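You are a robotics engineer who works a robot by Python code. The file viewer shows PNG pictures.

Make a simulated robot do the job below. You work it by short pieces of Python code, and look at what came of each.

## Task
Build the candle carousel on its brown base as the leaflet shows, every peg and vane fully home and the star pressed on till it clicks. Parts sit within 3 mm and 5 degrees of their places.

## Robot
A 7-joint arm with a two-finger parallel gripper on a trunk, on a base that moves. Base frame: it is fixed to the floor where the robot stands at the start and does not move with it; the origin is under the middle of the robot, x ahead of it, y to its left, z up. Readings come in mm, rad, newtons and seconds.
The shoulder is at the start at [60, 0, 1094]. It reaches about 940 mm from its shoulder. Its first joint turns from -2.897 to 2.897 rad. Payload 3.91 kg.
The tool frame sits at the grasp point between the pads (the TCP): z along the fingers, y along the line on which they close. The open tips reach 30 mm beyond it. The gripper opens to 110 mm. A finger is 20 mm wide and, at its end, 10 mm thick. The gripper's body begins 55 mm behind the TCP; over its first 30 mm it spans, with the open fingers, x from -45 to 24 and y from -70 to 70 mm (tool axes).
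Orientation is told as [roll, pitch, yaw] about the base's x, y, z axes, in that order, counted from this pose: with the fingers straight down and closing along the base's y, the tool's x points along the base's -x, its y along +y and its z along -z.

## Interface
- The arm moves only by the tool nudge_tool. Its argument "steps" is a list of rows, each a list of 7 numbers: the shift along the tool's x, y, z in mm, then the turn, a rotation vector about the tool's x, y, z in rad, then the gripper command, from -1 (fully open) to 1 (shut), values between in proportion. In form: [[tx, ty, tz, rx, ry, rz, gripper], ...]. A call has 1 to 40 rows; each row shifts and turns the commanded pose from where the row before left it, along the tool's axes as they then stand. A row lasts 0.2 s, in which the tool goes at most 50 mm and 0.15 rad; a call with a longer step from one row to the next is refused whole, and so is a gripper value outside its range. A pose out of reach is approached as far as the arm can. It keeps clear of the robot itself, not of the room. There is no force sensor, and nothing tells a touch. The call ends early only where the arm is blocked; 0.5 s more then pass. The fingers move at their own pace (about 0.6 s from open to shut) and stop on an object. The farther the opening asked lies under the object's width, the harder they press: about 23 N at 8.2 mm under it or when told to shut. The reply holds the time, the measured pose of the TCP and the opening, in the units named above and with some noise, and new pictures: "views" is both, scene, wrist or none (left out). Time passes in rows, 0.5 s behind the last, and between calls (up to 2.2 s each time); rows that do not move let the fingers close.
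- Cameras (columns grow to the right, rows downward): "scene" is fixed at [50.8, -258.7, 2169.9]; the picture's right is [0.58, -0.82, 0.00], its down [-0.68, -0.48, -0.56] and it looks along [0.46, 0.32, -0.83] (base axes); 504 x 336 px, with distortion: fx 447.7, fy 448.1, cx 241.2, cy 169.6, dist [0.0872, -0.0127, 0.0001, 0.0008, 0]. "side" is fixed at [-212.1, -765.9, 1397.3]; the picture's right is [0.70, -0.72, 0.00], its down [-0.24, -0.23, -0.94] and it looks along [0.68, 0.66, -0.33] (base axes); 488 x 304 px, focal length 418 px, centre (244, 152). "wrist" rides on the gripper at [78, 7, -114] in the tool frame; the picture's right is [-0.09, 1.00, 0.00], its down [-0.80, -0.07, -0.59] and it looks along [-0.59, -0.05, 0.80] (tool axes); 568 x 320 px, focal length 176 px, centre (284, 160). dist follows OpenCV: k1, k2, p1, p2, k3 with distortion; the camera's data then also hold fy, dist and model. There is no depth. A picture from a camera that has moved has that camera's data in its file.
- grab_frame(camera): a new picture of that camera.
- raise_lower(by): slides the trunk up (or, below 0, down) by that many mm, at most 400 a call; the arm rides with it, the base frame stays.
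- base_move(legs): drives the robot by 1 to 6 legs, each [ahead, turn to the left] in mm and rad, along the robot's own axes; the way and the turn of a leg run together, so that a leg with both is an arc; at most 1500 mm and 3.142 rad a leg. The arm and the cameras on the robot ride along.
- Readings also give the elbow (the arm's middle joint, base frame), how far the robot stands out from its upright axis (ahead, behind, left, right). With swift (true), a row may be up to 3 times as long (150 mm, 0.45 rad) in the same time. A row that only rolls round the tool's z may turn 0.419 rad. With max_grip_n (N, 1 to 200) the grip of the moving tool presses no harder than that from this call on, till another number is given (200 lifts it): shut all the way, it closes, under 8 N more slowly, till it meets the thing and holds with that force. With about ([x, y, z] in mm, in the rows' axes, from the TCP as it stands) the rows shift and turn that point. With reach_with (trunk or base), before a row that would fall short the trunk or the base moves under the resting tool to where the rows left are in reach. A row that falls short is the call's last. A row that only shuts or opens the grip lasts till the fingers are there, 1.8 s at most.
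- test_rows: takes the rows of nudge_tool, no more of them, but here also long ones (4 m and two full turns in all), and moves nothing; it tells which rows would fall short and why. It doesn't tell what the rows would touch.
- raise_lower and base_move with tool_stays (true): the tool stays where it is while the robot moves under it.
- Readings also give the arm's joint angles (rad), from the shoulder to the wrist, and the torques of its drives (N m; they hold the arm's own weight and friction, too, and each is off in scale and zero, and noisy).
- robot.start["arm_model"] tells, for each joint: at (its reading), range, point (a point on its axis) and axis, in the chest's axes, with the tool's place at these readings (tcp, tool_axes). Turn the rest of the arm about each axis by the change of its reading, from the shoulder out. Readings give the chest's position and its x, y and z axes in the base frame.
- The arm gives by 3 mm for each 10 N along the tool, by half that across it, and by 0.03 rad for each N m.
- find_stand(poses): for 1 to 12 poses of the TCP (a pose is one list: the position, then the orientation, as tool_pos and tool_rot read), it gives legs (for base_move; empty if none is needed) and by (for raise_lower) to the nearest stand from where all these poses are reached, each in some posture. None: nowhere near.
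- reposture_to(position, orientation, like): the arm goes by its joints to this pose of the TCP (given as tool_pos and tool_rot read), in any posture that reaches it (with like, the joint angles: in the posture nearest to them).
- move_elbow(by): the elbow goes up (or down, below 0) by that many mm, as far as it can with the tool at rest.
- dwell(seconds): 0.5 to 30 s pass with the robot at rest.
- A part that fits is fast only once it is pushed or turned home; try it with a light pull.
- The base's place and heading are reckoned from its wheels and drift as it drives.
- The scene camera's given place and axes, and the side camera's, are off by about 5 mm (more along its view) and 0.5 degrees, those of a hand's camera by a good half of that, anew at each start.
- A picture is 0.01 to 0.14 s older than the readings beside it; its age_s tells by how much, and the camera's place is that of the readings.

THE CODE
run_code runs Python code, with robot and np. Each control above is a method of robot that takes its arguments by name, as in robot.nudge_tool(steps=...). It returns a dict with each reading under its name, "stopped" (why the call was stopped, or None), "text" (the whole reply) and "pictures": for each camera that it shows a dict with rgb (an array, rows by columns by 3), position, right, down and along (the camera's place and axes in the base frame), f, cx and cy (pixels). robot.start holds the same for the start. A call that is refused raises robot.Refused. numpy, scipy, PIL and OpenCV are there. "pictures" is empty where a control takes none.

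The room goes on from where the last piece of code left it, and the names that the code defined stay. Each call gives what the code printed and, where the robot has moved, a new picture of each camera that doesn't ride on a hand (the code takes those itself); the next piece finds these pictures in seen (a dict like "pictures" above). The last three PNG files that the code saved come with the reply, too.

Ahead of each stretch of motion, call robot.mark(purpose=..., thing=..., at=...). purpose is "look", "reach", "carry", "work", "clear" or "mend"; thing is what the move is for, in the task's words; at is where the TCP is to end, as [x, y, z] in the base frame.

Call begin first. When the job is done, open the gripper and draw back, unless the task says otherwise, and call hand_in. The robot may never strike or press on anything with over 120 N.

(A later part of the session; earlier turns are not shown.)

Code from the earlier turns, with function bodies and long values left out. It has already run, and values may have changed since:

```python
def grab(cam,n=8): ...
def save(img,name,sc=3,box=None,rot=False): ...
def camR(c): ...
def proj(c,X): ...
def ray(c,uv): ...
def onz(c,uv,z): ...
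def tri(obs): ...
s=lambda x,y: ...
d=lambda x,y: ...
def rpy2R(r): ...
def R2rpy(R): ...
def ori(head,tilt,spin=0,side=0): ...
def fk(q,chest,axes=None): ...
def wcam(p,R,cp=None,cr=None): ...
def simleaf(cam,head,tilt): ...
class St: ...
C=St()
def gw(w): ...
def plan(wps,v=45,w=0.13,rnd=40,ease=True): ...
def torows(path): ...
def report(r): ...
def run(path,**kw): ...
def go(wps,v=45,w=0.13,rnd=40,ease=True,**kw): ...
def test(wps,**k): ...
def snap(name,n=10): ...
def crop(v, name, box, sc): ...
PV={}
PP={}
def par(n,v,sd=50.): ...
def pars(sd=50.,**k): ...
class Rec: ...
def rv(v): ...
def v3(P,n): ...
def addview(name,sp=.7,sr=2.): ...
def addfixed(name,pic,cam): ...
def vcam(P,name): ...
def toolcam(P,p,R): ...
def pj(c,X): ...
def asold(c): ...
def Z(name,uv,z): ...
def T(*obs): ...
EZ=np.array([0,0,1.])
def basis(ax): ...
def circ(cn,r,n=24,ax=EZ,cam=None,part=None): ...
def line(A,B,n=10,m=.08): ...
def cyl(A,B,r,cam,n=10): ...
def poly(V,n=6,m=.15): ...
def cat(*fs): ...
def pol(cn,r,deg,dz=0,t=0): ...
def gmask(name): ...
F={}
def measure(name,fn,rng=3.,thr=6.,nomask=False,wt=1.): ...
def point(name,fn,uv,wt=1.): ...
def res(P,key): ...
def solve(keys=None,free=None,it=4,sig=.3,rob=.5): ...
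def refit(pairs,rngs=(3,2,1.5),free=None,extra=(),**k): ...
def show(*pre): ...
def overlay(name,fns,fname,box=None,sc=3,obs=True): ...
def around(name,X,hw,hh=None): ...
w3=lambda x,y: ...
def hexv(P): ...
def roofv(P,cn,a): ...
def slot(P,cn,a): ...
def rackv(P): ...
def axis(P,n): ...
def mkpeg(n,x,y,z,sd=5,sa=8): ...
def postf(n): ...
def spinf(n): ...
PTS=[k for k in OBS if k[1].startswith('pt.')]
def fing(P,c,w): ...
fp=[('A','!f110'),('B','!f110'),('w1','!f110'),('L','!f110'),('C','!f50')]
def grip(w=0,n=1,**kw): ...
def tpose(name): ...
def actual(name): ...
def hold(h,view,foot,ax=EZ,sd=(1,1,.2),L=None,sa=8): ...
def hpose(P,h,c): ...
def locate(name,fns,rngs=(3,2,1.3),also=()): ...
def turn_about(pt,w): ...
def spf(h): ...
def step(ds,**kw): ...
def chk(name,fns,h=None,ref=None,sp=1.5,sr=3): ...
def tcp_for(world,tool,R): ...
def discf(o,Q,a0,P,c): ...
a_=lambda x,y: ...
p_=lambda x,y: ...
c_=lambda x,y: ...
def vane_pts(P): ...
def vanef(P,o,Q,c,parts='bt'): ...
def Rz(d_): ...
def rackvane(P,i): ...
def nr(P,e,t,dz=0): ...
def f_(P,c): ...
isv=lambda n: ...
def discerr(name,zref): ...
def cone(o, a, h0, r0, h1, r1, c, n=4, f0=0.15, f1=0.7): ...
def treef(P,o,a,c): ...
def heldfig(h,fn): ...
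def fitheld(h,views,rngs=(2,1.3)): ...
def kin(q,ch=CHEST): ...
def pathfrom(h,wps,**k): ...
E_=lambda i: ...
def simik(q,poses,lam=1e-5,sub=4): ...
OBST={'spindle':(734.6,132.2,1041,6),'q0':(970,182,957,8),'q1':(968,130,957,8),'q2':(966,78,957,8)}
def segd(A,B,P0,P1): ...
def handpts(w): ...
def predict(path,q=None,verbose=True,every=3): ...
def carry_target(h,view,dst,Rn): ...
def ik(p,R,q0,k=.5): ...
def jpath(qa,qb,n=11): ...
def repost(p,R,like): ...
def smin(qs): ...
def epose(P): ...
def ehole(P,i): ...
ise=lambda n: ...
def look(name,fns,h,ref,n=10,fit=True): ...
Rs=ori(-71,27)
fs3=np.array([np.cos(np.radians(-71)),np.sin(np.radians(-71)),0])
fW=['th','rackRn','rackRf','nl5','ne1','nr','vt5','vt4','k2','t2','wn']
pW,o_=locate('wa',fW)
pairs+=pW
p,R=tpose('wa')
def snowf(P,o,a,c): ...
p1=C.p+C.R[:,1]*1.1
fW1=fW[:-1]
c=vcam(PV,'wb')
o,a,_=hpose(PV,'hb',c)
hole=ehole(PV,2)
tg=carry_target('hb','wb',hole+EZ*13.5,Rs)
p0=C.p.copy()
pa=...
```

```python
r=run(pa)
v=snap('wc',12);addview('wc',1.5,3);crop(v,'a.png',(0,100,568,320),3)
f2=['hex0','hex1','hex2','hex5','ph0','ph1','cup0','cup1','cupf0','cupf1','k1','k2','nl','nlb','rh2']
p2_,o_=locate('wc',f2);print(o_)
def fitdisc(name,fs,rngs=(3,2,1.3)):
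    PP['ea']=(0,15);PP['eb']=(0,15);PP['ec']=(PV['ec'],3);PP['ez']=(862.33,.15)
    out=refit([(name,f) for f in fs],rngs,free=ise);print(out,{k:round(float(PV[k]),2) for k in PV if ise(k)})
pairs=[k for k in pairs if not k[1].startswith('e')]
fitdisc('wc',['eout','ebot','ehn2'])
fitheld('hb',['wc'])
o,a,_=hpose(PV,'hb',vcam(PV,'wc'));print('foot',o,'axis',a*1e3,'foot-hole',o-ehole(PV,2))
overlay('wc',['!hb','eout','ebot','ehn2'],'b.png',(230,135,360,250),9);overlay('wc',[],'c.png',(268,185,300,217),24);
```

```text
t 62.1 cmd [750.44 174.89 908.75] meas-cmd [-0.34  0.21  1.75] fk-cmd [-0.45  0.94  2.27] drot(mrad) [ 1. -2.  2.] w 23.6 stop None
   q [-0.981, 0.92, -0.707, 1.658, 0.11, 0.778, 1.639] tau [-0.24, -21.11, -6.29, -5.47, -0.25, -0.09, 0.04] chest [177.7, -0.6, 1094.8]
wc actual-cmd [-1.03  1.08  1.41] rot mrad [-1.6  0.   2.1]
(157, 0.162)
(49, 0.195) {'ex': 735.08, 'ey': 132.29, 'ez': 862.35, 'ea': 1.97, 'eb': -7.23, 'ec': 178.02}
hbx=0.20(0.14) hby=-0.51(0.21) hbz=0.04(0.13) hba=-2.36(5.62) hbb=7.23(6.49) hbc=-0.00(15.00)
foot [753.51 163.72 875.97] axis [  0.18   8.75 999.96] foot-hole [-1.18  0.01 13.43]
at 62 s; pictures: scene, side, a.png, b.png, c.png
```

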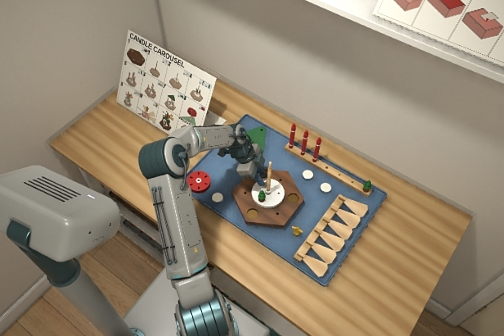

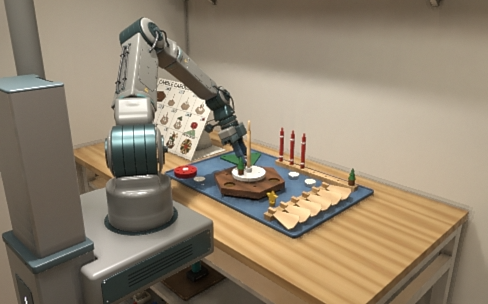

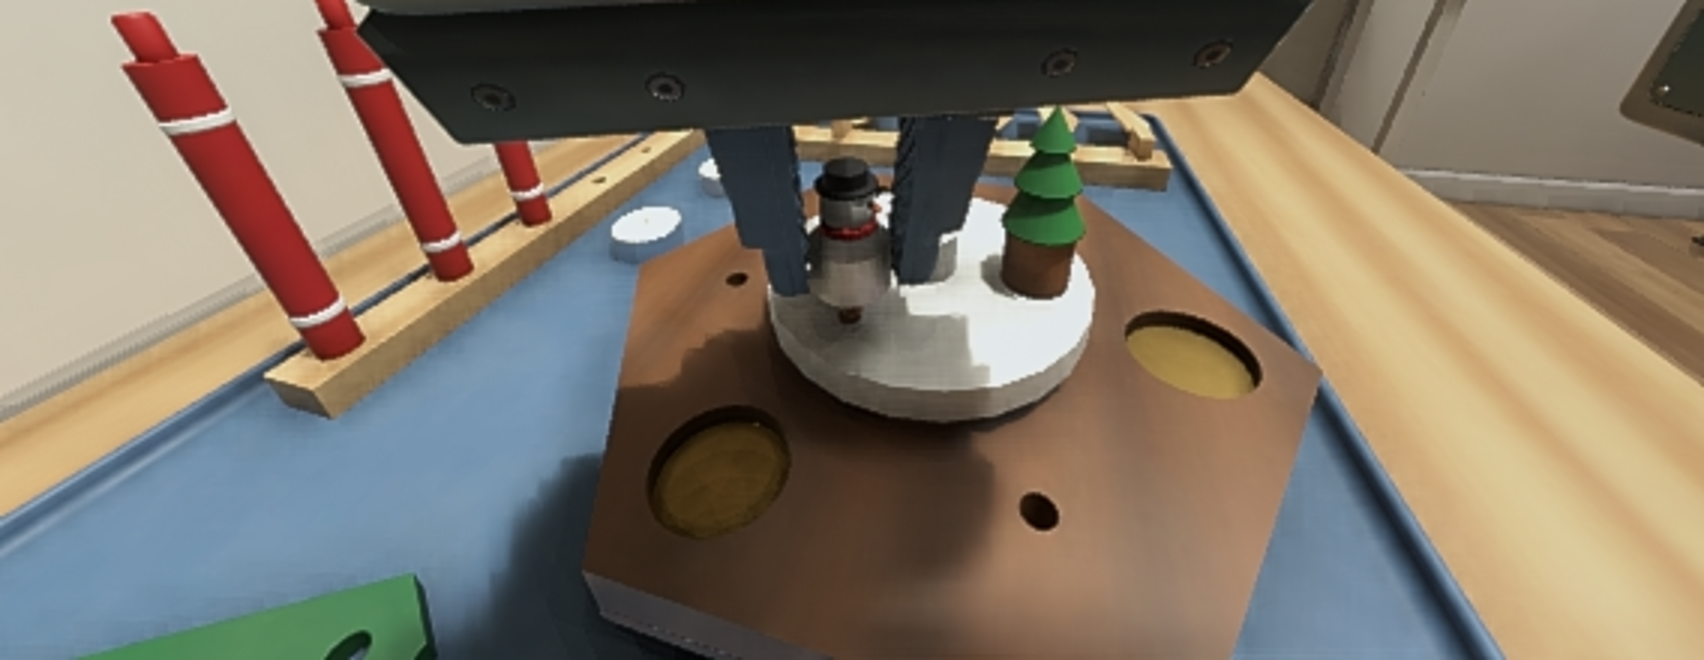

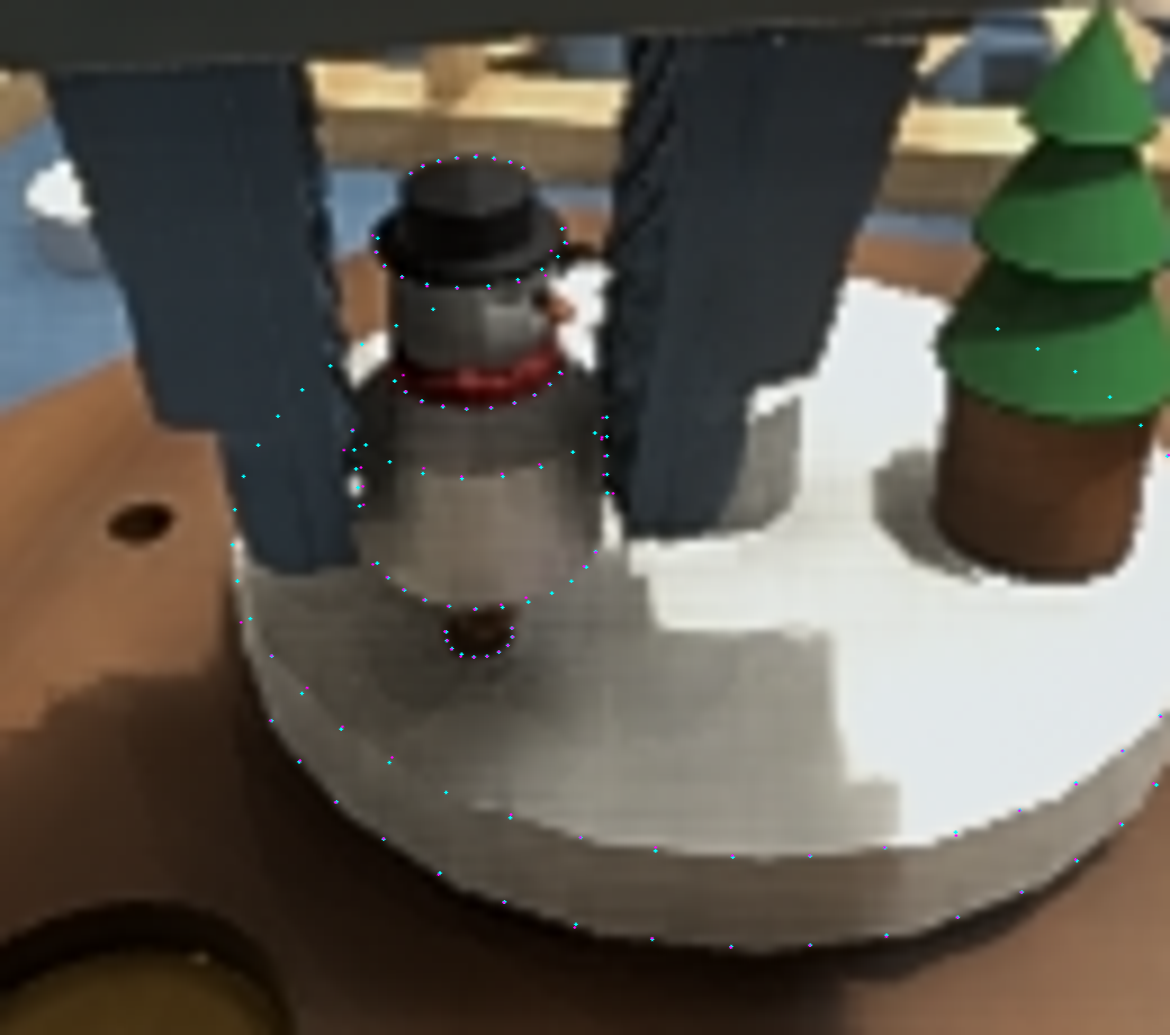

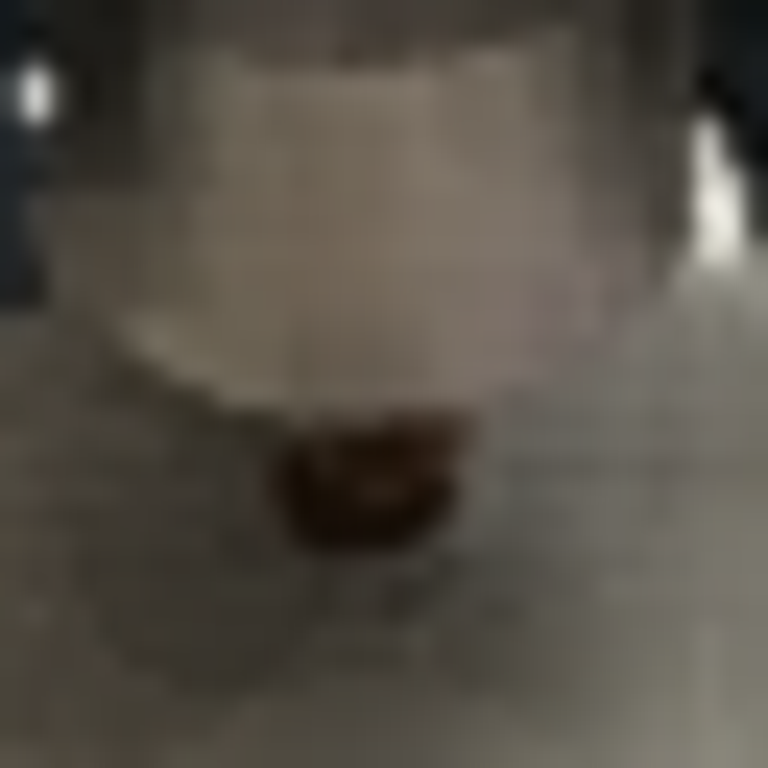

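```python
f2+=['q0','q1','q0bot','q1bot','rackL'];locate('wc',f2);fitdisc('wc',['eout','ebot','ehn2'],(1.3,))
o,a,_=hpose(PV,'hb',vcam(PV,'wc'));print('foot-hole',o-ehole(PV,2))
r=step([(.8,0,-2)])
f2e=f2+['eout','ebot']
e=look('wd',f2e,'hb',lambda:ehole(PV,2))
overlay('wd',[],'c.png',(268,185,300,217),24);
```

```text
wc actual-cmd [-1.11  1.02  1.42] rot mrad [-1.4 -0.8  1.4]
(50, 0.186) {'ex': 735.02, 'ey': 132.28, 'ez': 862.35, 'ea': 0.71, 'eb': -7.75, 'ec': 178.02}
foot-hole [-1.18 -0.03 13.4 ]
t 62.8 cmd [751.24 174.89 906.75] meas-cmd [0.16 0.71 1.05] fk-cmd [0.78 0.59 2.01] drot(mrad) [ 1. -1.  4.] w 23.6 stop None
   q [-0.976, 0.927, -0.705, 1.651, 0.112, 0.778, 1.637] tau [-0.1, -21.57, -6.51, -5.27, -0.26, -0.17, 0.0] chest [177.8, -0.6, 1094.8]
wd actual-cmd [0.08 0.86 1.44] rot mrad [-1.2 -0.3  1.5]
hbx=0.18(0.14) hby=-0.48(0.20) hbz=0.04(0.13) hba=0.31(5.80) hbb=6.04(6.41) hbc=-0.00(15.00)
origin [755.41 163.55 873.99] axis [  2.49   7.09 999.97] minus ref [ 0.77 -0.15 11.41]
at 63 s; pictures: scene, side, c.png
```

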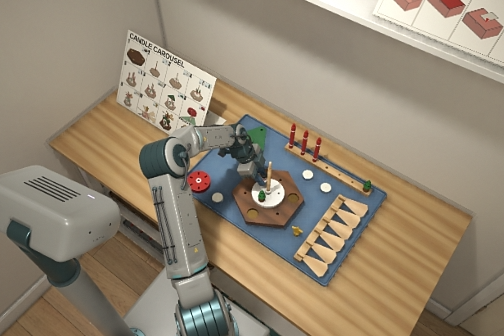

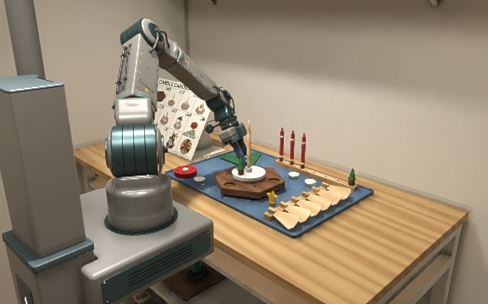

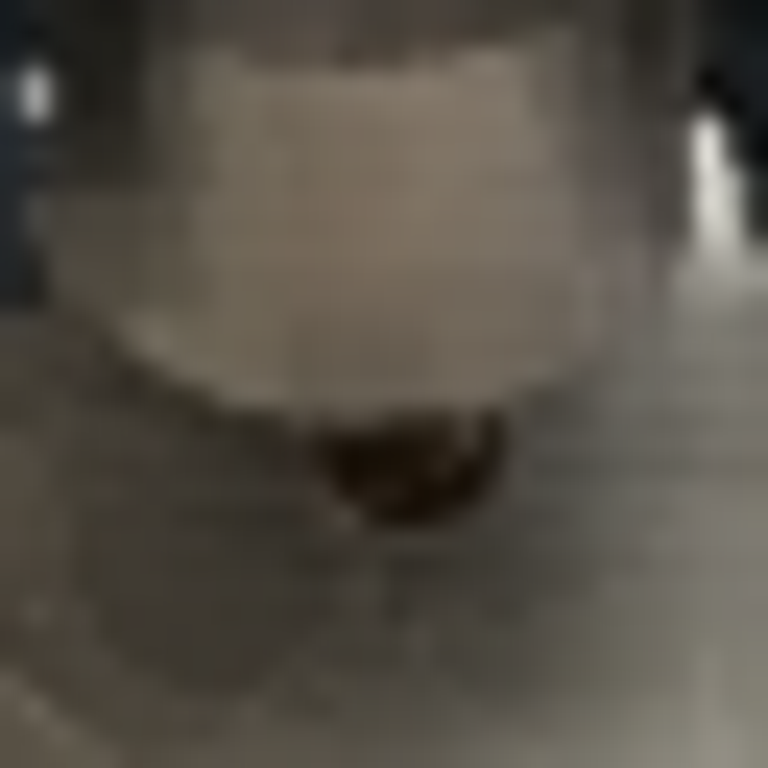

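```python
r=step([(-.6,.1,-.4),(-.6,.1,-2.3),(-.6,.1,-4.5)])
e=look('we',f2,'hb',lambda:ehole(PV,2),n=8)
```

```text
t 63.7 cmd [750.64 174.99 902.25] meas-cmd [-0.44  0.91  0.65] fk-cmd [0.54 0.61 1.73] drot(mrad) [-1. -0.  1.] w 23.6 stop None
   q [-0.976, 0.935, -0.702, 1.653, 0.113, 0.77, 1.641] tau [-0.07, -21.88, -6.22, -5.06, -0.2, -0.2, 0.03] chest [177.7, -0.5, 1094.8]
we actual-cmd [-0.78  1.45  0.58] rot mrad [-2.4 -0.5  1.7]
hbx=0.34(0.14) hby=-0.46(0.20) hbz=0.05(0.13) hba=-5.14(5.44) hbb=6.83(6.30) hbc=0.00(15.00)
origin [754.12 164.21 868.67] axis [ -3.15   9.15 999.95] minus ref [-0.51  0.51  6.09]
at 64 s; pictures: scene, side
```

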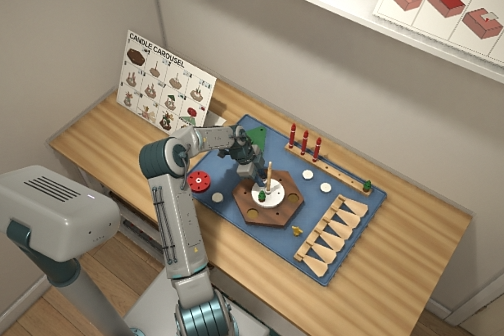

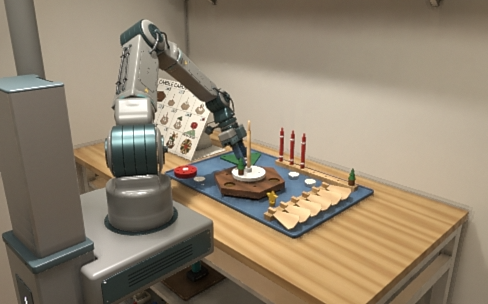

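```python
robot.mark(purpose='work',thing='press the snowman home',at=list(C.p-EZ*6.6))
r=step([(.2,-.2,-3),(.2,-.2,-5.3),(.2,-.2,-6.6)])
e=look('wf_',f2,'hb',lambda:ehole(PV,2),n=10)
svE={k:PV[k] for k in PV if ise(k)}
fitdisc('wf_',['eout','ebot']);print(ehole(PV,2));PV.update(svE)
overlay('wf_',['!hb','eout','ebot'],'b.png',(230,135,360,250),9);
```

```text
t 64.5 cmd [750.84 174.79 895.65] meas-cmd [-0.14  0.31  1.35] fk-cmd [0.26 0.64 2.53] drot(mrad) [-1. -0.  1.] w 23.6 stop None
   q [-0.972, 0.944, -0.696, 1.653, 0.117, 0.761, 1.642] tau [-0.84, -21.07, -6.04, -5.04, -0.11, -0.1, 0.1] chest [177.8, -0.7, 1094.8]
wf_ actual-cmd [-0.33  1.17  1.67] rot mrad [-2.1 -1.4  1.7]
hbx=0.46(0.14) hby=-0.51(0.22) hbz=0.08(0.13) hba=-8.00(5.26) hbb=9.12(6.72) hbc=-0.00(15.00)
origin [754.91 163.7  863.19] axis [ -6.91  11.13 999.91] minus ref [ 0.28 -0.    0.61]
(40, 0.266) {'ex': 735.07, 'ey': 132.34, 'ez': 862.35, 'ea': 2.25, 'eb': 9.77, 'ec': 178.02}
[754.68 163.76 862.  ]
at 65 s; pictures: scene, side, b.png
```

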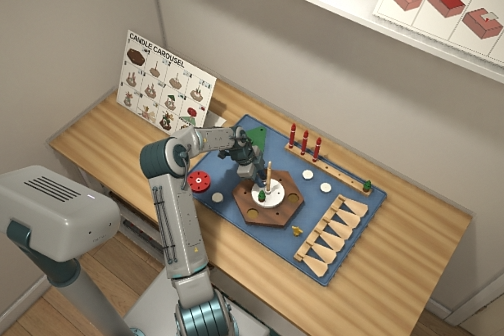

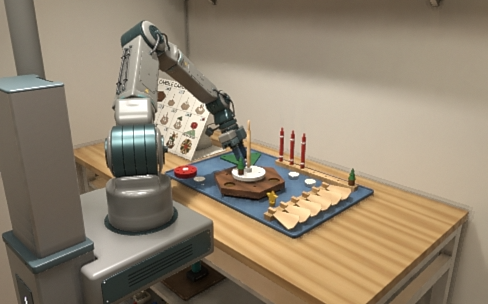

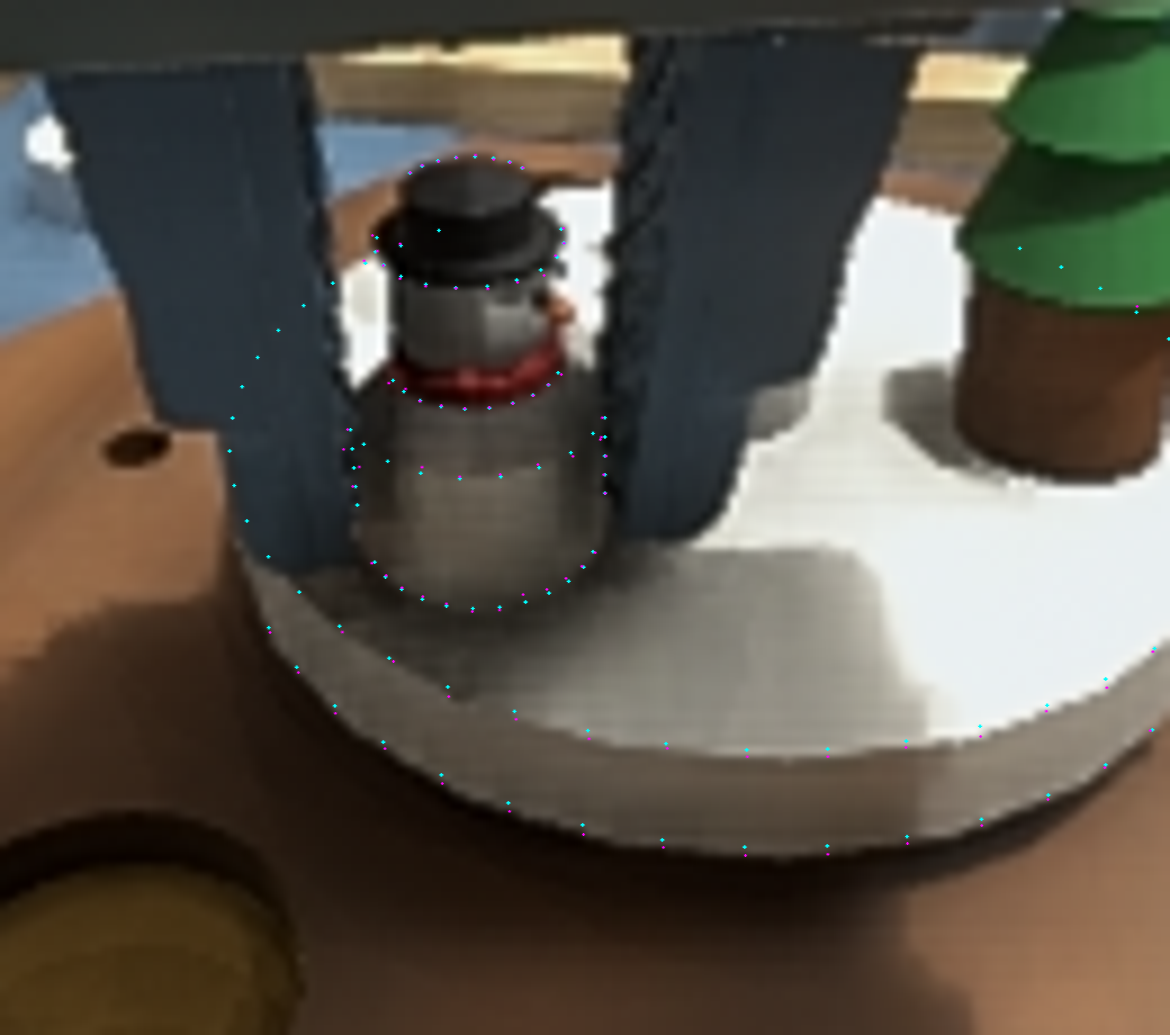

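```python
OBST['snow']=(754.7,163.7,905,13)
class sim:
    def __init__(s,p,R): s.n=(np.array(p,float),R)
    def __enter__(s): s.sv=(C.p,C.R);C.p,C.R=s.n
    def __exit__(s,*a): C.p,C.R=s.sv
p0=C.p+EZ*.7
for hp in (-10,10):
    Rt2=ori(hp,27);pt2=tcp_for(v3(PV,'t2')+EZ*22.5,(-2,0,23),Rt2)-np.array([0,.5,.9])
    fh=np.array([np.cos(np.radians(hp)),np.sin(np.radians(hp)),0])
    wpA=[(p0-fs3*26+EZ*42,),((835,185,985),),((870,-20,975),ori(-60,27),40),(pt2-fh*45+EZ*65,ori(hp-5,27)),(pt2-fh*14+EZ*22,Rt2),(pt2,)]
    with sim(p0,C.R): pa=plan(wpA,v=[20,45,45,45,30,12],rnd=[20,50,60,30,10,0])
    qs=predict(pa);print(smin(qs))
    Rn=ori(70,27);tg=tcp_for(ehole(PV,1)+EZ*(22.5+13.5),(-2,0,23),Rn)
    with sim(pt2,Rt2): pb=plan([(pt2+EZ*18,),(pt2+np.array([-40,20,70]),),(tg+np.array([-4,-30,30]),Rn),(tg+EZ*10,),(tg,),(tg-EZ*13,)],v=[9,30,45,20,8,8],rnd=[4,30,15,5,0,0])
    qs=predict(pb,qs[-1]);print(smin(qs))
```

```text
rows 21 end q [ 0.2   1.03  0.03  1.28 -0.06  0.36  0.04] elbow [ 576.  -67. 1257.] 
 margin [1.85 1.03 1.84 0.91 2.75 0.99 1.35] max step [0.12 0.08 0.12 0.14 0.02 0.09 0.16] 
 clear(arm,hand) {'spindle': (82, 18), 'q0': (196, 92), 'q1': (189, 86), 'q2': (175, 74), 'tree1': (142, 42), 'snow': (144, 55)}
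0.14851509209852226
rows 21 end q [ 0.61  0.86  0.82  1.93 -0.36  0.41 -0.96] elbow [ 503. -153. 1321.] 
 margin [2.13 1.04 1.67 0.64 2.51 1.51 2.  ] max step [0.07 0.08 0.1  0.09 0.02 0.04 0.12] 
 clear(arm,hand) {'spindle': (80, 16), 'q0': (266, 176), 'q1': (220, 150), 'q2': (176, 118), 'tree1': (143, 43), 'snow': (180, 83)}
0.14867793646955224
rows 23 end q [ 0.41  1.07  0.31  1.24 -0.14  0.43 -0.38] elbow [ 564. -128. 1244.] 
 margin [1.85 0.99 1.84 0.91 2.73 0.98 1.35] max step [0.13 0.08 0.13 0.14 0.02 0.09 0.17] 
 clear(arm,hand) {'spindle': (82, 18), 'q0': (196, 92), 'q1': (189, 85), 'q2': (181, 77), 'tree1': (143, 42), 'snow': (144, 56)}
0.1430144176683078
rows 19 end q [ 0.6   0.85  0.8   1.93 -0.31  0.4  -0.99] elbow [ 503. -149. 1324.] 
 margin [2.14 0.99 1.69 0.63 2.55 1.51 1.97] max step [0.06 0.08 0.09 0.1  0.02 0.03 0.11] 
 clear(arm,hand) {'spindle': (80, 16), 'q0': (275, 176), 'q1': (248, 150), 'q2': (206, 128), 'tree1': (143, 43), 'snow': (180, 83)}
0.14318271307516706
at 65 s; pictures: none, as the robot has not moved
```

```python
robot.mark(purpose='clear',thing='snowman figure',at=list(p0-fs3*26+EZ*42))
r=run([(p0,C.R,1.),(p0,C.R,gw(31)),(p0,C.R,gw(31))])
robot.mark(purpose='reach',thing='second tree figure',at=list(pt2))
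r=run(plan(wpA,v=[20,45,45,45,30,12],rnd=[20,50,60,30,10,0]))
v=snap('t2a',12);addview('t2a',1.5,3)
par('wnh',3.8,.3);F['wnh']=lambda P,c:circ(np.array([P['wnx'],P['wny'],P['gz']]),P['thr'],14)
fT2=['rackR','rackb','th','wnh','t2','vb5','vt5','ne1','k2','k1','q2','q2bot']
pT2,o_=locate('t2a',fT2);print(o_);pairs+=pT2+p2_
print(solve(pairs+fp+PTS,it=3));actual('t2a');show('t2')
p,R=tpose('t2a');print('rim in tool',R.T@(v3(PV,'t2')+EZ*22.5-p))
overlay('t2a',fT2,'a.png');
```

```text
t 65.7 cmd [750.84 174.79 896.35] meas-cmd [-0.84  0.71  1.25] fk-cmd [-0.45  1.09  1.21] drot(mrad) [-1. -0.  1.] w 30.7 stop None
   q [-0.974, 0.944, -0.696, 1.656, 0.117, 0.757, 1.642] tau [-0.08, -21.62, -6.52, -5.27, -0.3, -0.11, 0.06] chest [177.7, -0.6, 1094.8]
t 70.6 cmd [ 947.43 -132.45  865.41] meas-cmd [-0.13  0.95 -0.91] fk-cmd [1.75 0.85 2.07] drot(mrad) [ 4.  4. -2.] w 40.0 stop None
   q [0.401, 1.073, 0.305, 1.234, -0.129, 0.436, -0.375] tau [-0.42, -27.13, 1.63, -7.03, 0.21, -0.67, 0.11] chest [177.8, -0.8, 1094.8]
t2a actual-cmd [0.39 1.57 0.57] rot mrad [ 2.6  4.  -1.4]
(235, 0.213)
(7448, 0.16)
t2a actual-cmd [0.35 1.55 0.61] rot mrad [ 2.6  5.  -2. ]
t2x=959.52(0.17) t2y=-129.91(0.18) t2z=824.18(0.18) t2a=-0.10(0.88) t2b=-0.22(0.85) t2a.px=-0.81(0.23) t2a.rx=-0.21(0.83) t2a.py=-0.50(0.18) t2a.ry=0.08(1.06) t2a.pz=-0.66(0.24) t2a.rz=0.52(0.85)
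rim in tool [-1.77 -1.1  22.55]
at 71 s; pictures: scene, side, a.png
```

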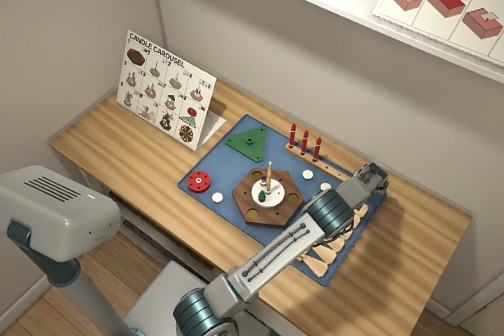

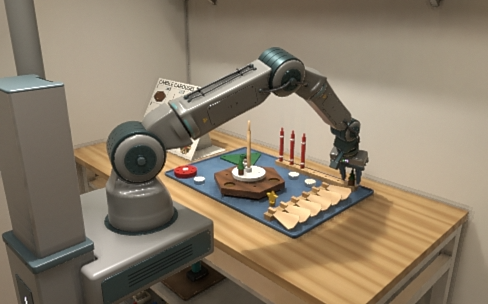

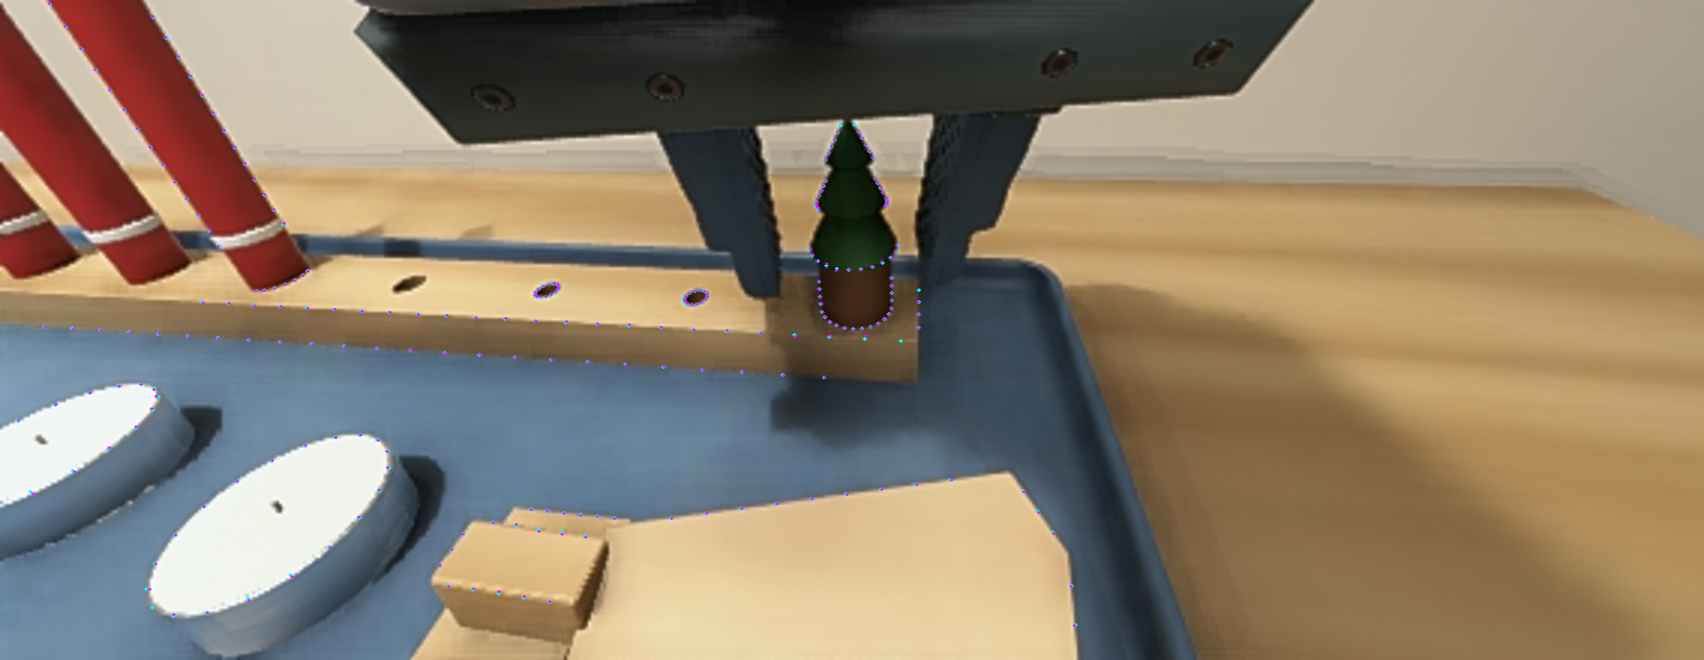

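```python
p1=C.p-C.R[:,1]*.7
r=run([(p1,C.R,C.g),(p1,C.R,1.)])
snap('t2b',12);addview('t2b',1.5,3);fT2b=[f for f in fT2 if f!='t2'];print(locate('t2b',fT2b)[1])
hold('hc','t2b',v3(PV,'t2'),sd=(.4,.4,.15),sa=20);heldfig('hc',treef);print(fitheld('hc',['t2b']))
c=vcam(PV,'t2b');o,a,_=hpose(PV,'hc',c);print('in tool',c['R'].T@(o+a*22.5-c['p']))
Rn=ori(70,27);tg=carry_target('hc','t2b',ehole(PV,1)+EZ*13.8,Rn);p0=C.p.copy()
pb=plan([(p0+EZ*18,),(p0+np.array([-40,20,70]),),(tg+np.array([-4,-30,30]),Rn),(tg+EZ*10,),(tg,)],v=[9,30,45,20,8],rnd=[4,30,15,5,0]);predict(pb)
if abs(r['gripper_width']-24.3)<1 and abs(PV['hca'])<40:
    robot.mark(purpose='carry',thing='second tree figure to the far right hole of the white disc',at=list(tg-EZ*13.8))
    r=run(pb)
    v=snap('t2c',12);addview('t2c',1.5,3);crop(v,'a.png',(0,100,568,320),3)
```

```text
t 71.3 cmd [ 947.55 -133.14  865.41] meas-cmd [-0.05  0.54  0.69] fk-cmd [0.69 0.13 1.63] drot(mrad) [ 4.  4. -2.] w 23.9 stop None
   q [0.405, 1.073, 0.307, 1.236, -0.129, 0.436, -0.379] tau [-0.2, -25.97, 1.95, -7.38, 0.18, -0.57, 0.05] chest [177.8, -0.8, 1094.8]
t2b actual-cmd [-0.06  0.8   0.51] rot mrad [ 2.7  4.8 -2.2]
(177, 0.202)
hcx=0.00(0.19) hcy=-0.20(0.10) hcz=0.02(0.13) hca=-7.46(7.50) hcb=-0.57(2.71) hcc=0.00(20.00)
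(58, 0.137)
in tool [-2.11  0.09 22.59]
rows 17 end q [ 0.61  0.83  0.81  1.93 -0.3   0.43 -1.  ] elbow [ 497. -149. 1330.] 
 margin [2.14 0.99 1.7  0.63 2.56 1.51 1.97] max step [0.06 0.08 0.09 0.1  0.02 0.03 0.11] 
 clear(arm,hand) {'spindle': (85, 17), 'q0': (280, 178), 'q1': (253, 153), 'q2': (207, 128), 'tree1': (152, 54), 'snow': (189, 93)}
t 75.0 cmd [748.17  87.23 916.25] meas-cmd [ 0.43  0.47 -0.25] fk-cmd [0.49 0.15 1.9 ] drot(mrad) [ 0. -2. -2.] w 23.9 stop None
   q [0.611, 0.829, 0.813, 1.929, -0.29, 0.422, -1.004] tau [-0.37, -19.18, 4.89, -4.43, 0.26, -0.47, 0.06] chest [177.8, -0.8, 1094.8]
at 75 s; pictures: scene, side, a.png
```

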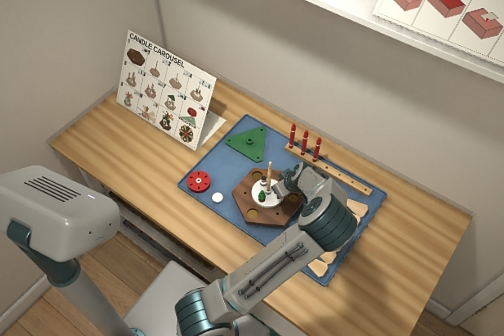

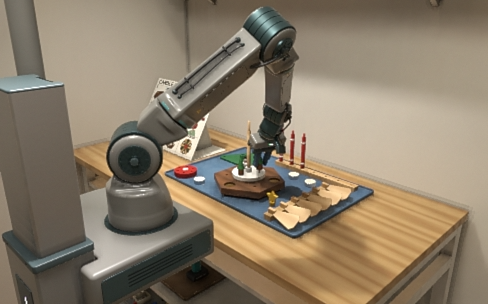

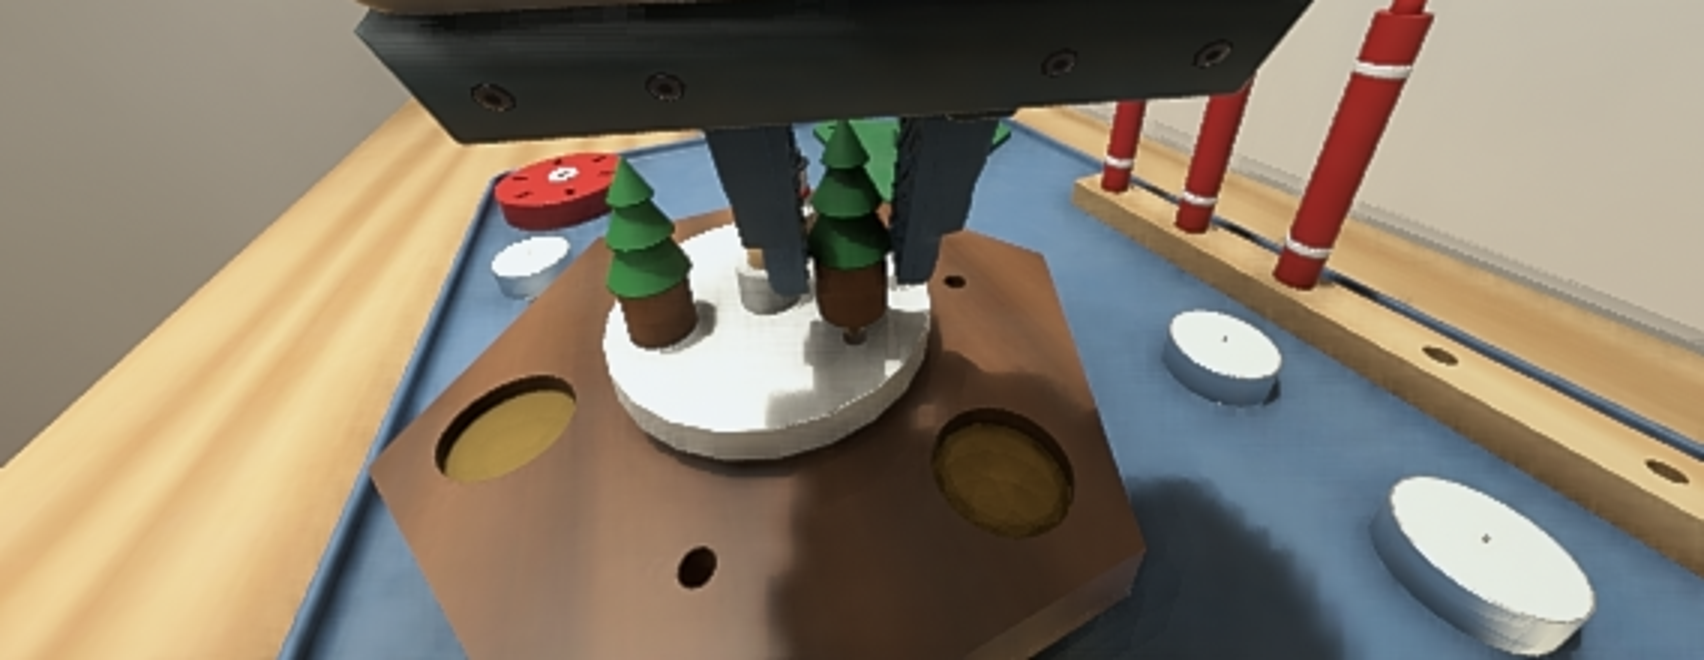

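```python
f3_=['hex2','hex3','hex4','hex5','ph0','ph2','cup1','cup2','cupf1','cupf2','k0','k1','k2','q2','q2bot','q1bot','q0bot','rackL','th','uring']
p3_,o_=locate('t2c',f3_);print(o_);pairs+=p3_;print(solve(pairs+fp+PTS,it=3));actual('t2c')
fitdisc('t2c',['eout','ebot','ehn1'])
hold('hc','t2b',v3(PV,'t2'),sd=(.4,.4,.15),sa=20);fitheld('hc',['t2c'])
o,a,_=hpose(PV,'hc',vcam(PV,'t2c'));print('foot',o,'axis',a*1e3,'foot-hole',o-ehole(PV,1));show('b','q0','q1','q2')
overlay('t2c',['!hc','eout','ebot','ehn1'],'b.png',(195,135,325,260),8);overlay('t2c',[],'c.png',(268,190,300,222),24);
```

```text
t2c actual-cmd [-0.04  1.42  1.23] rot mrad [ 0.9 -1.9 -0.6]
(265, 0.177)
(7713, 0.16)
t2c actual-cmd [-0.06  1.48  1.23] rot mrad [ 0.5 -1.9 -0.8]
(53, 0.21) {'ex': 734.94, 'ey': 132.3, 'ez': 862.36, 'ea': 3.36, 'eb': 0.02, 'ec': 178.26}
hcx=-0.09(0.20) hcy=-0.21(0.09) hcz=0.01(0.13) hca=8.85(6.86) hcb=2.13(2.46) hcc=-0.00(20.00)
foot [752.43 100.31 875.84] axis [ -3.99   5.39 999.98] foot-hole [-0.04  0.61 13.54]
bx=734.45(0.19) by=131.96(0.19) bz=842.57(0.19) ba=-1.88(0.04) bR=125.00(0.10) bpr=78.03(0.07) bhr=4.47(0.03) bcr=4.36(0.14) bcd=88.02(0.08) bcup=19.43(0.03)
q0x=969.86(0.23) q0y=181.95(0.21) q0z=824.14(0.22) q0a=-0.47(1.45) q0b=-0.00(1.23)
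q1x=968.05(0.21) q1y=129.90(0.20) q1z=824.06(0.21) q1a=0.82(1.53) q1b=0.76(1.35)
q2x=966.37(0.21) q2y=77.94(0.18) q2z=823.99(0.22) q2a=-1.61(1.58) q2b=-0.30(1.19)
at 75 s; pictures: b.png, c.png
```

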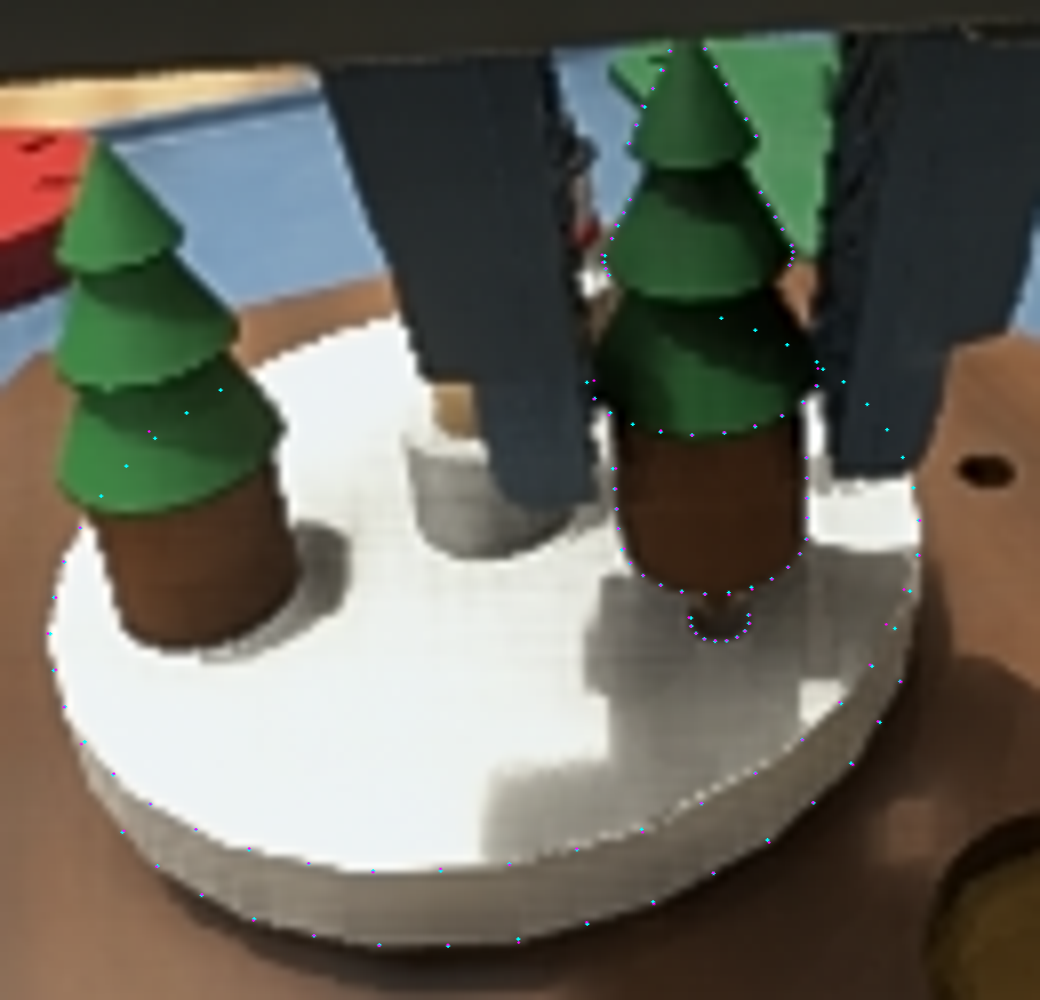

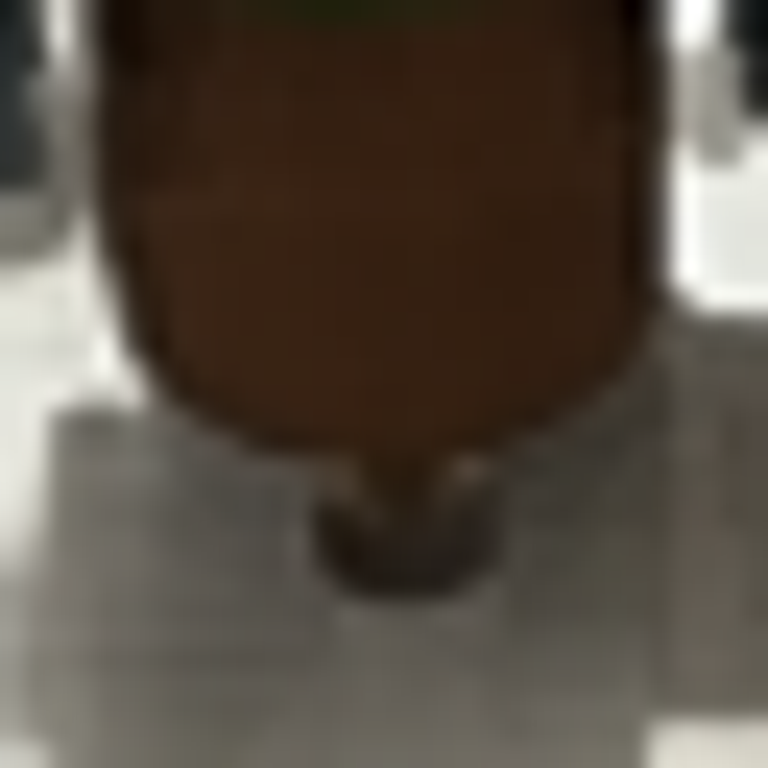

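```python
r=step([(0,-.35,-1.5),(0,-.35,-3.8),(0,-.35,-6.3)])
e=look('t2d',f3_,'hc',lambda:ehole(PV,1),n=8)
svE={k:PV[k] for k in PV if ise(k)}
fitdisc('t2d',['eout','ebot']);print(ehole(PV,1));PV.update(svE)
```

```text
t 75.9 cmd [748.17  86.88 909.95] meas-cmd [ 0.33 -0.78  2.15] fk-cmd [ 0.71 -0.63  1.78] drot(mrad) [ 0. -2. -3.] w 23.9 stop None
   q [0.607, 0.84, 0.803, 1.93, -0.295, 0.408, -1.005] tau [-0.62, -18.84, 5.0, -4.88, 0.22, -0.39, 0.04] chest [177.8, -0.8, 1094.8]
t2d actual-cmd [-0.84  0.99  1.04] rot mrad [ 0.8 -1.9 -1.8]
hcx=-0.15(0.20) hcy=-0.20(0.09) hcz=0.01(0.13) hca=11.47(7.02) hcb=1.90(2.56) hcc=-0.00(20.00)
origin [751.61  99.42 869.35] axis [ -2.48   7.33 999.97] minus ref [-0.86 -0.27  7.04]
(44, 0.276) {'ex': 734.92, 'ey': 132.28, 'ez': 862.37, 'ea': 1.76, 'eb': 0.48, 'ec': 178.26}
[752.44  99.67 862.35]
at 76 s; pictures: scene, side
```

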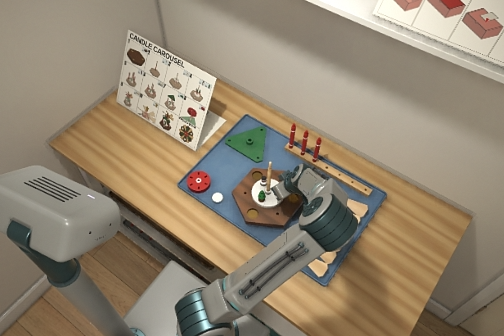

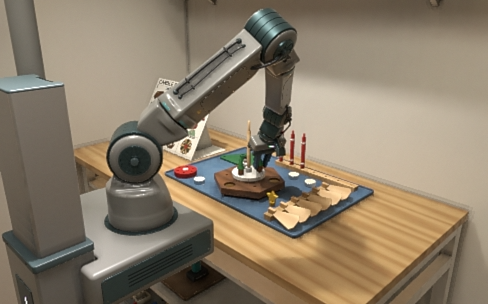

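```python
robot.mark(purpose='work',thing='press the second tree home',at=list(C.p-EZ*7.1))
r=step([(.2,0,-3),(.2,0,-5.6),(.2,0,-7.1)])
e=look('t2e',f3_,'hc',lambda:ehole(PV,1),n=8)
fitdisc('t2e',['eout','ebot']);print(ehole(PV,1));PV.update(svE)
overlay('t2e',['!hc'],'b.png',(195,135,325,260),8);
```

```text
t 76.7 cmd [748.37  86.88 902.85] meas-cmd [-0.07  0.92  0.65] fk-cmd [ 0.94 -0.77  2.31] drot(mrad) [ 0. -2. -3.] w 23.9 stop None
   q [0.599, 0.852, 0.792, 1.927, -0.3, 0.4, -1.005] tau [-0.29, -19.25, 4.77, -4.7, 0.29, -0.31, 0.09] chest [177.9, -0.8, 1094.8]
t2e actual-cmd [-0.08  1.38  1.68] rot mrad [ 0.3 -1.5 -1.1]
hcx=0.00(0.18) hcy=-0.20(0.09) hcz=-0.05(0.13) hca=9.36(6.79) hcb=1.59(2.49) hcc=0.00(20.00)
origin [752.63  99.93 862.82] axis [ -2.88   5.8  999.98] minus ref [0.17 0.23 0.52]
(43, 0.233) {'ex': 734.91, 'ey': 132.47, 'ez': 862.35, 'ea': 3.19, 'eb': -7.5, 'ec': 178.26}
[752.44  99.86 862.05]
at 77 s; pictures: scene, side, b.png
```

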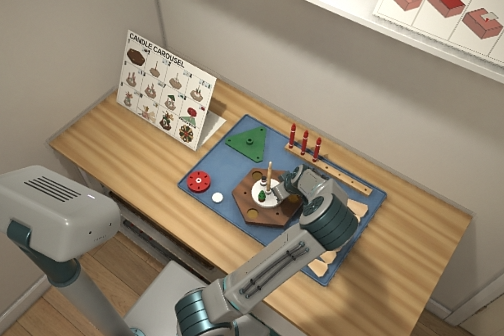

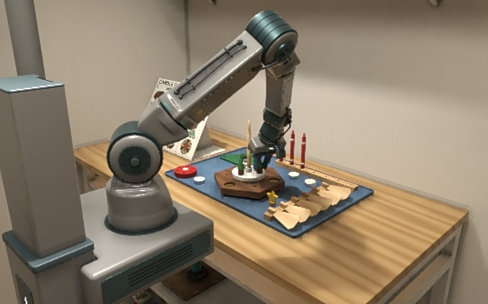

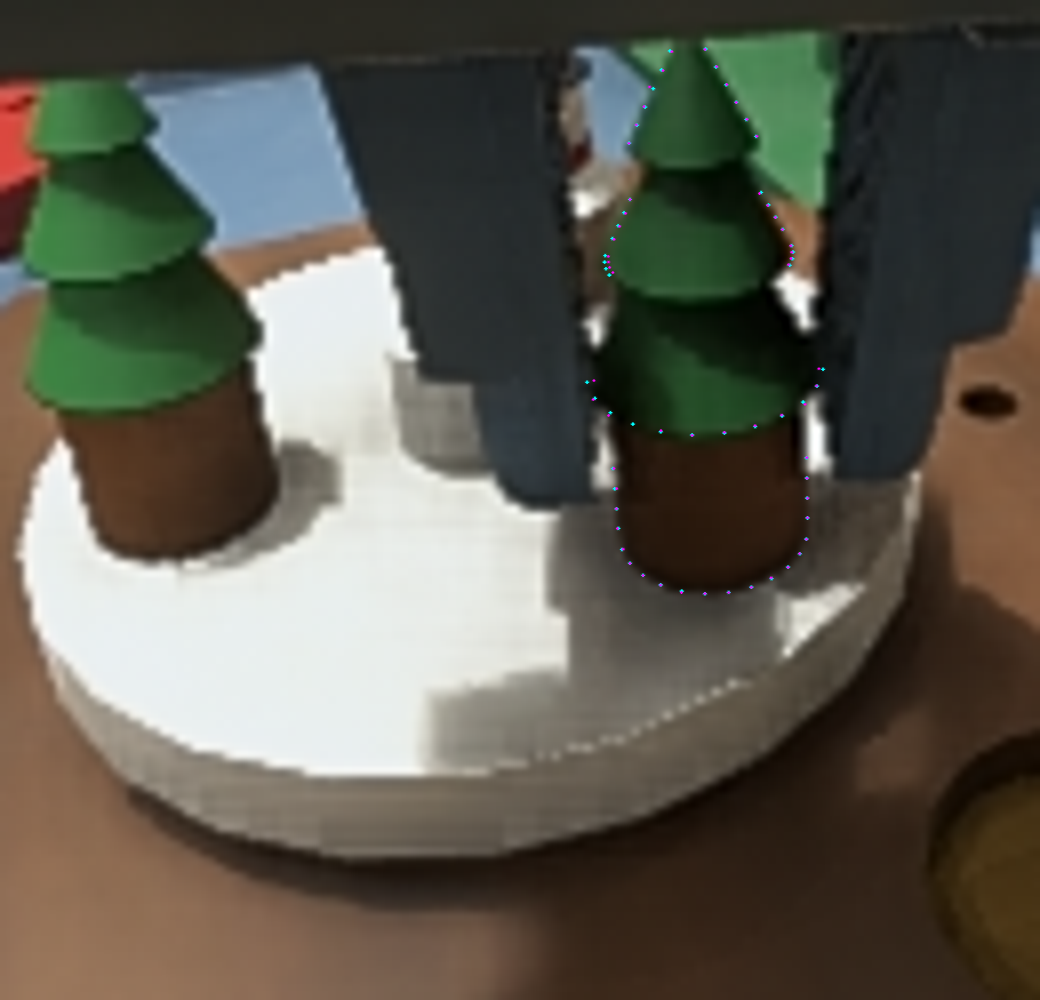

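```python
OBST['tree2']=(752.4,99.8,925,13)
def phole(i): return pol(v3(PV,'b'),PV['bpr'],PV['ba']+120*i)
print([phole(i) for i in range(3)])
def fwd(h): return np.array([np.cos(np.radians(h)),np.sin(np.radians(h)),0])
BIAS=np.array([0,.8,1.1])
p0=C.p+EZ*.5
Rp=ori(6,9);pp_=tcp_for(v3(PV,'q2')+EZ*108,(0,0,16),Rp)-BIAS;print(pp_)
wpA=[(p0-fwd(70)*30+EZ*48,),((850,35,970),ori(35,18),32),(pp_-fwd(6)*42+EZ*8,Rp),(pp_,)];kA=dict(v=[20,45,40,16],rnd=[20,50,20,0])
with sim(p0,C.R): pa=plan(wpA,**kA)
qs=predict(pa);print(smin(qs))
Rn=ori(28,9);tg=tcp_for(phole(0)+EZ*(108+18),(0,0,16),Rn)
with sim(pp_,Rp): pb=plan([(pp_+EZ*22,),(pp_+np.array([-15,3,55]),),(tg+EZ*18,Rn),(tg,),(tg-EZ*18,)],v=[10,25,45,10,8],rnd=[4,20,14,0,0])
ob=OBST.pop('q2');qs=predict(pb,qs[-1]);print(smin(qs));OBST['q2']=ob
print(robot.test_rows(steps=torows(pa))['text'])
```

```text
[array([812.44, 129.4 , 842.57]), array([697.67, 200.78, 842.57]), array([693.23,  65.7 , 842.57])]
[963.88  76.88 946.7 ]
rows 16 end q [-0.03  1.11  0.21  0.81 -0.21  1.08  0.09] elbow [ 594.   17. 1230.] 
 margin [2.15 0.95 1.69 0.62 2.57 0.93 1.96] max step [0.09 0.06 0.09 0.13 0.02 0.09 0.14] 
 clear(arm,hand) {'spindle': (87, 21), 'q0': (161, 54), 'q1': (141, 45), 'q2': (132, 44), 'tree1': (151, 51), 'snow': (188, 91), 'tree2': (134, 46)}
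0.08627712793850482
rows 12 end q [ 0.02  0.7   0.33  1.61 -0.25  0.73 -0.1 ] elbow [ 508.    7. 1363.] 
 margin [2.83 0.95 2.23 0.76 2.61 0.89 2.89] max step [0.02 0.13 0.04 0.24 0.01 0.11 0.06] 
 clear(arm,hand) {'spindle': (77, 17), 'q0': (165, 58), 'q1': (145, 50), 'tree1': (191, 105), 'snow': (202, 112), 'tree2': (178, 94)}
0.08464221223461137
every row is in reach
at 77 s; pictures: scene, side
```

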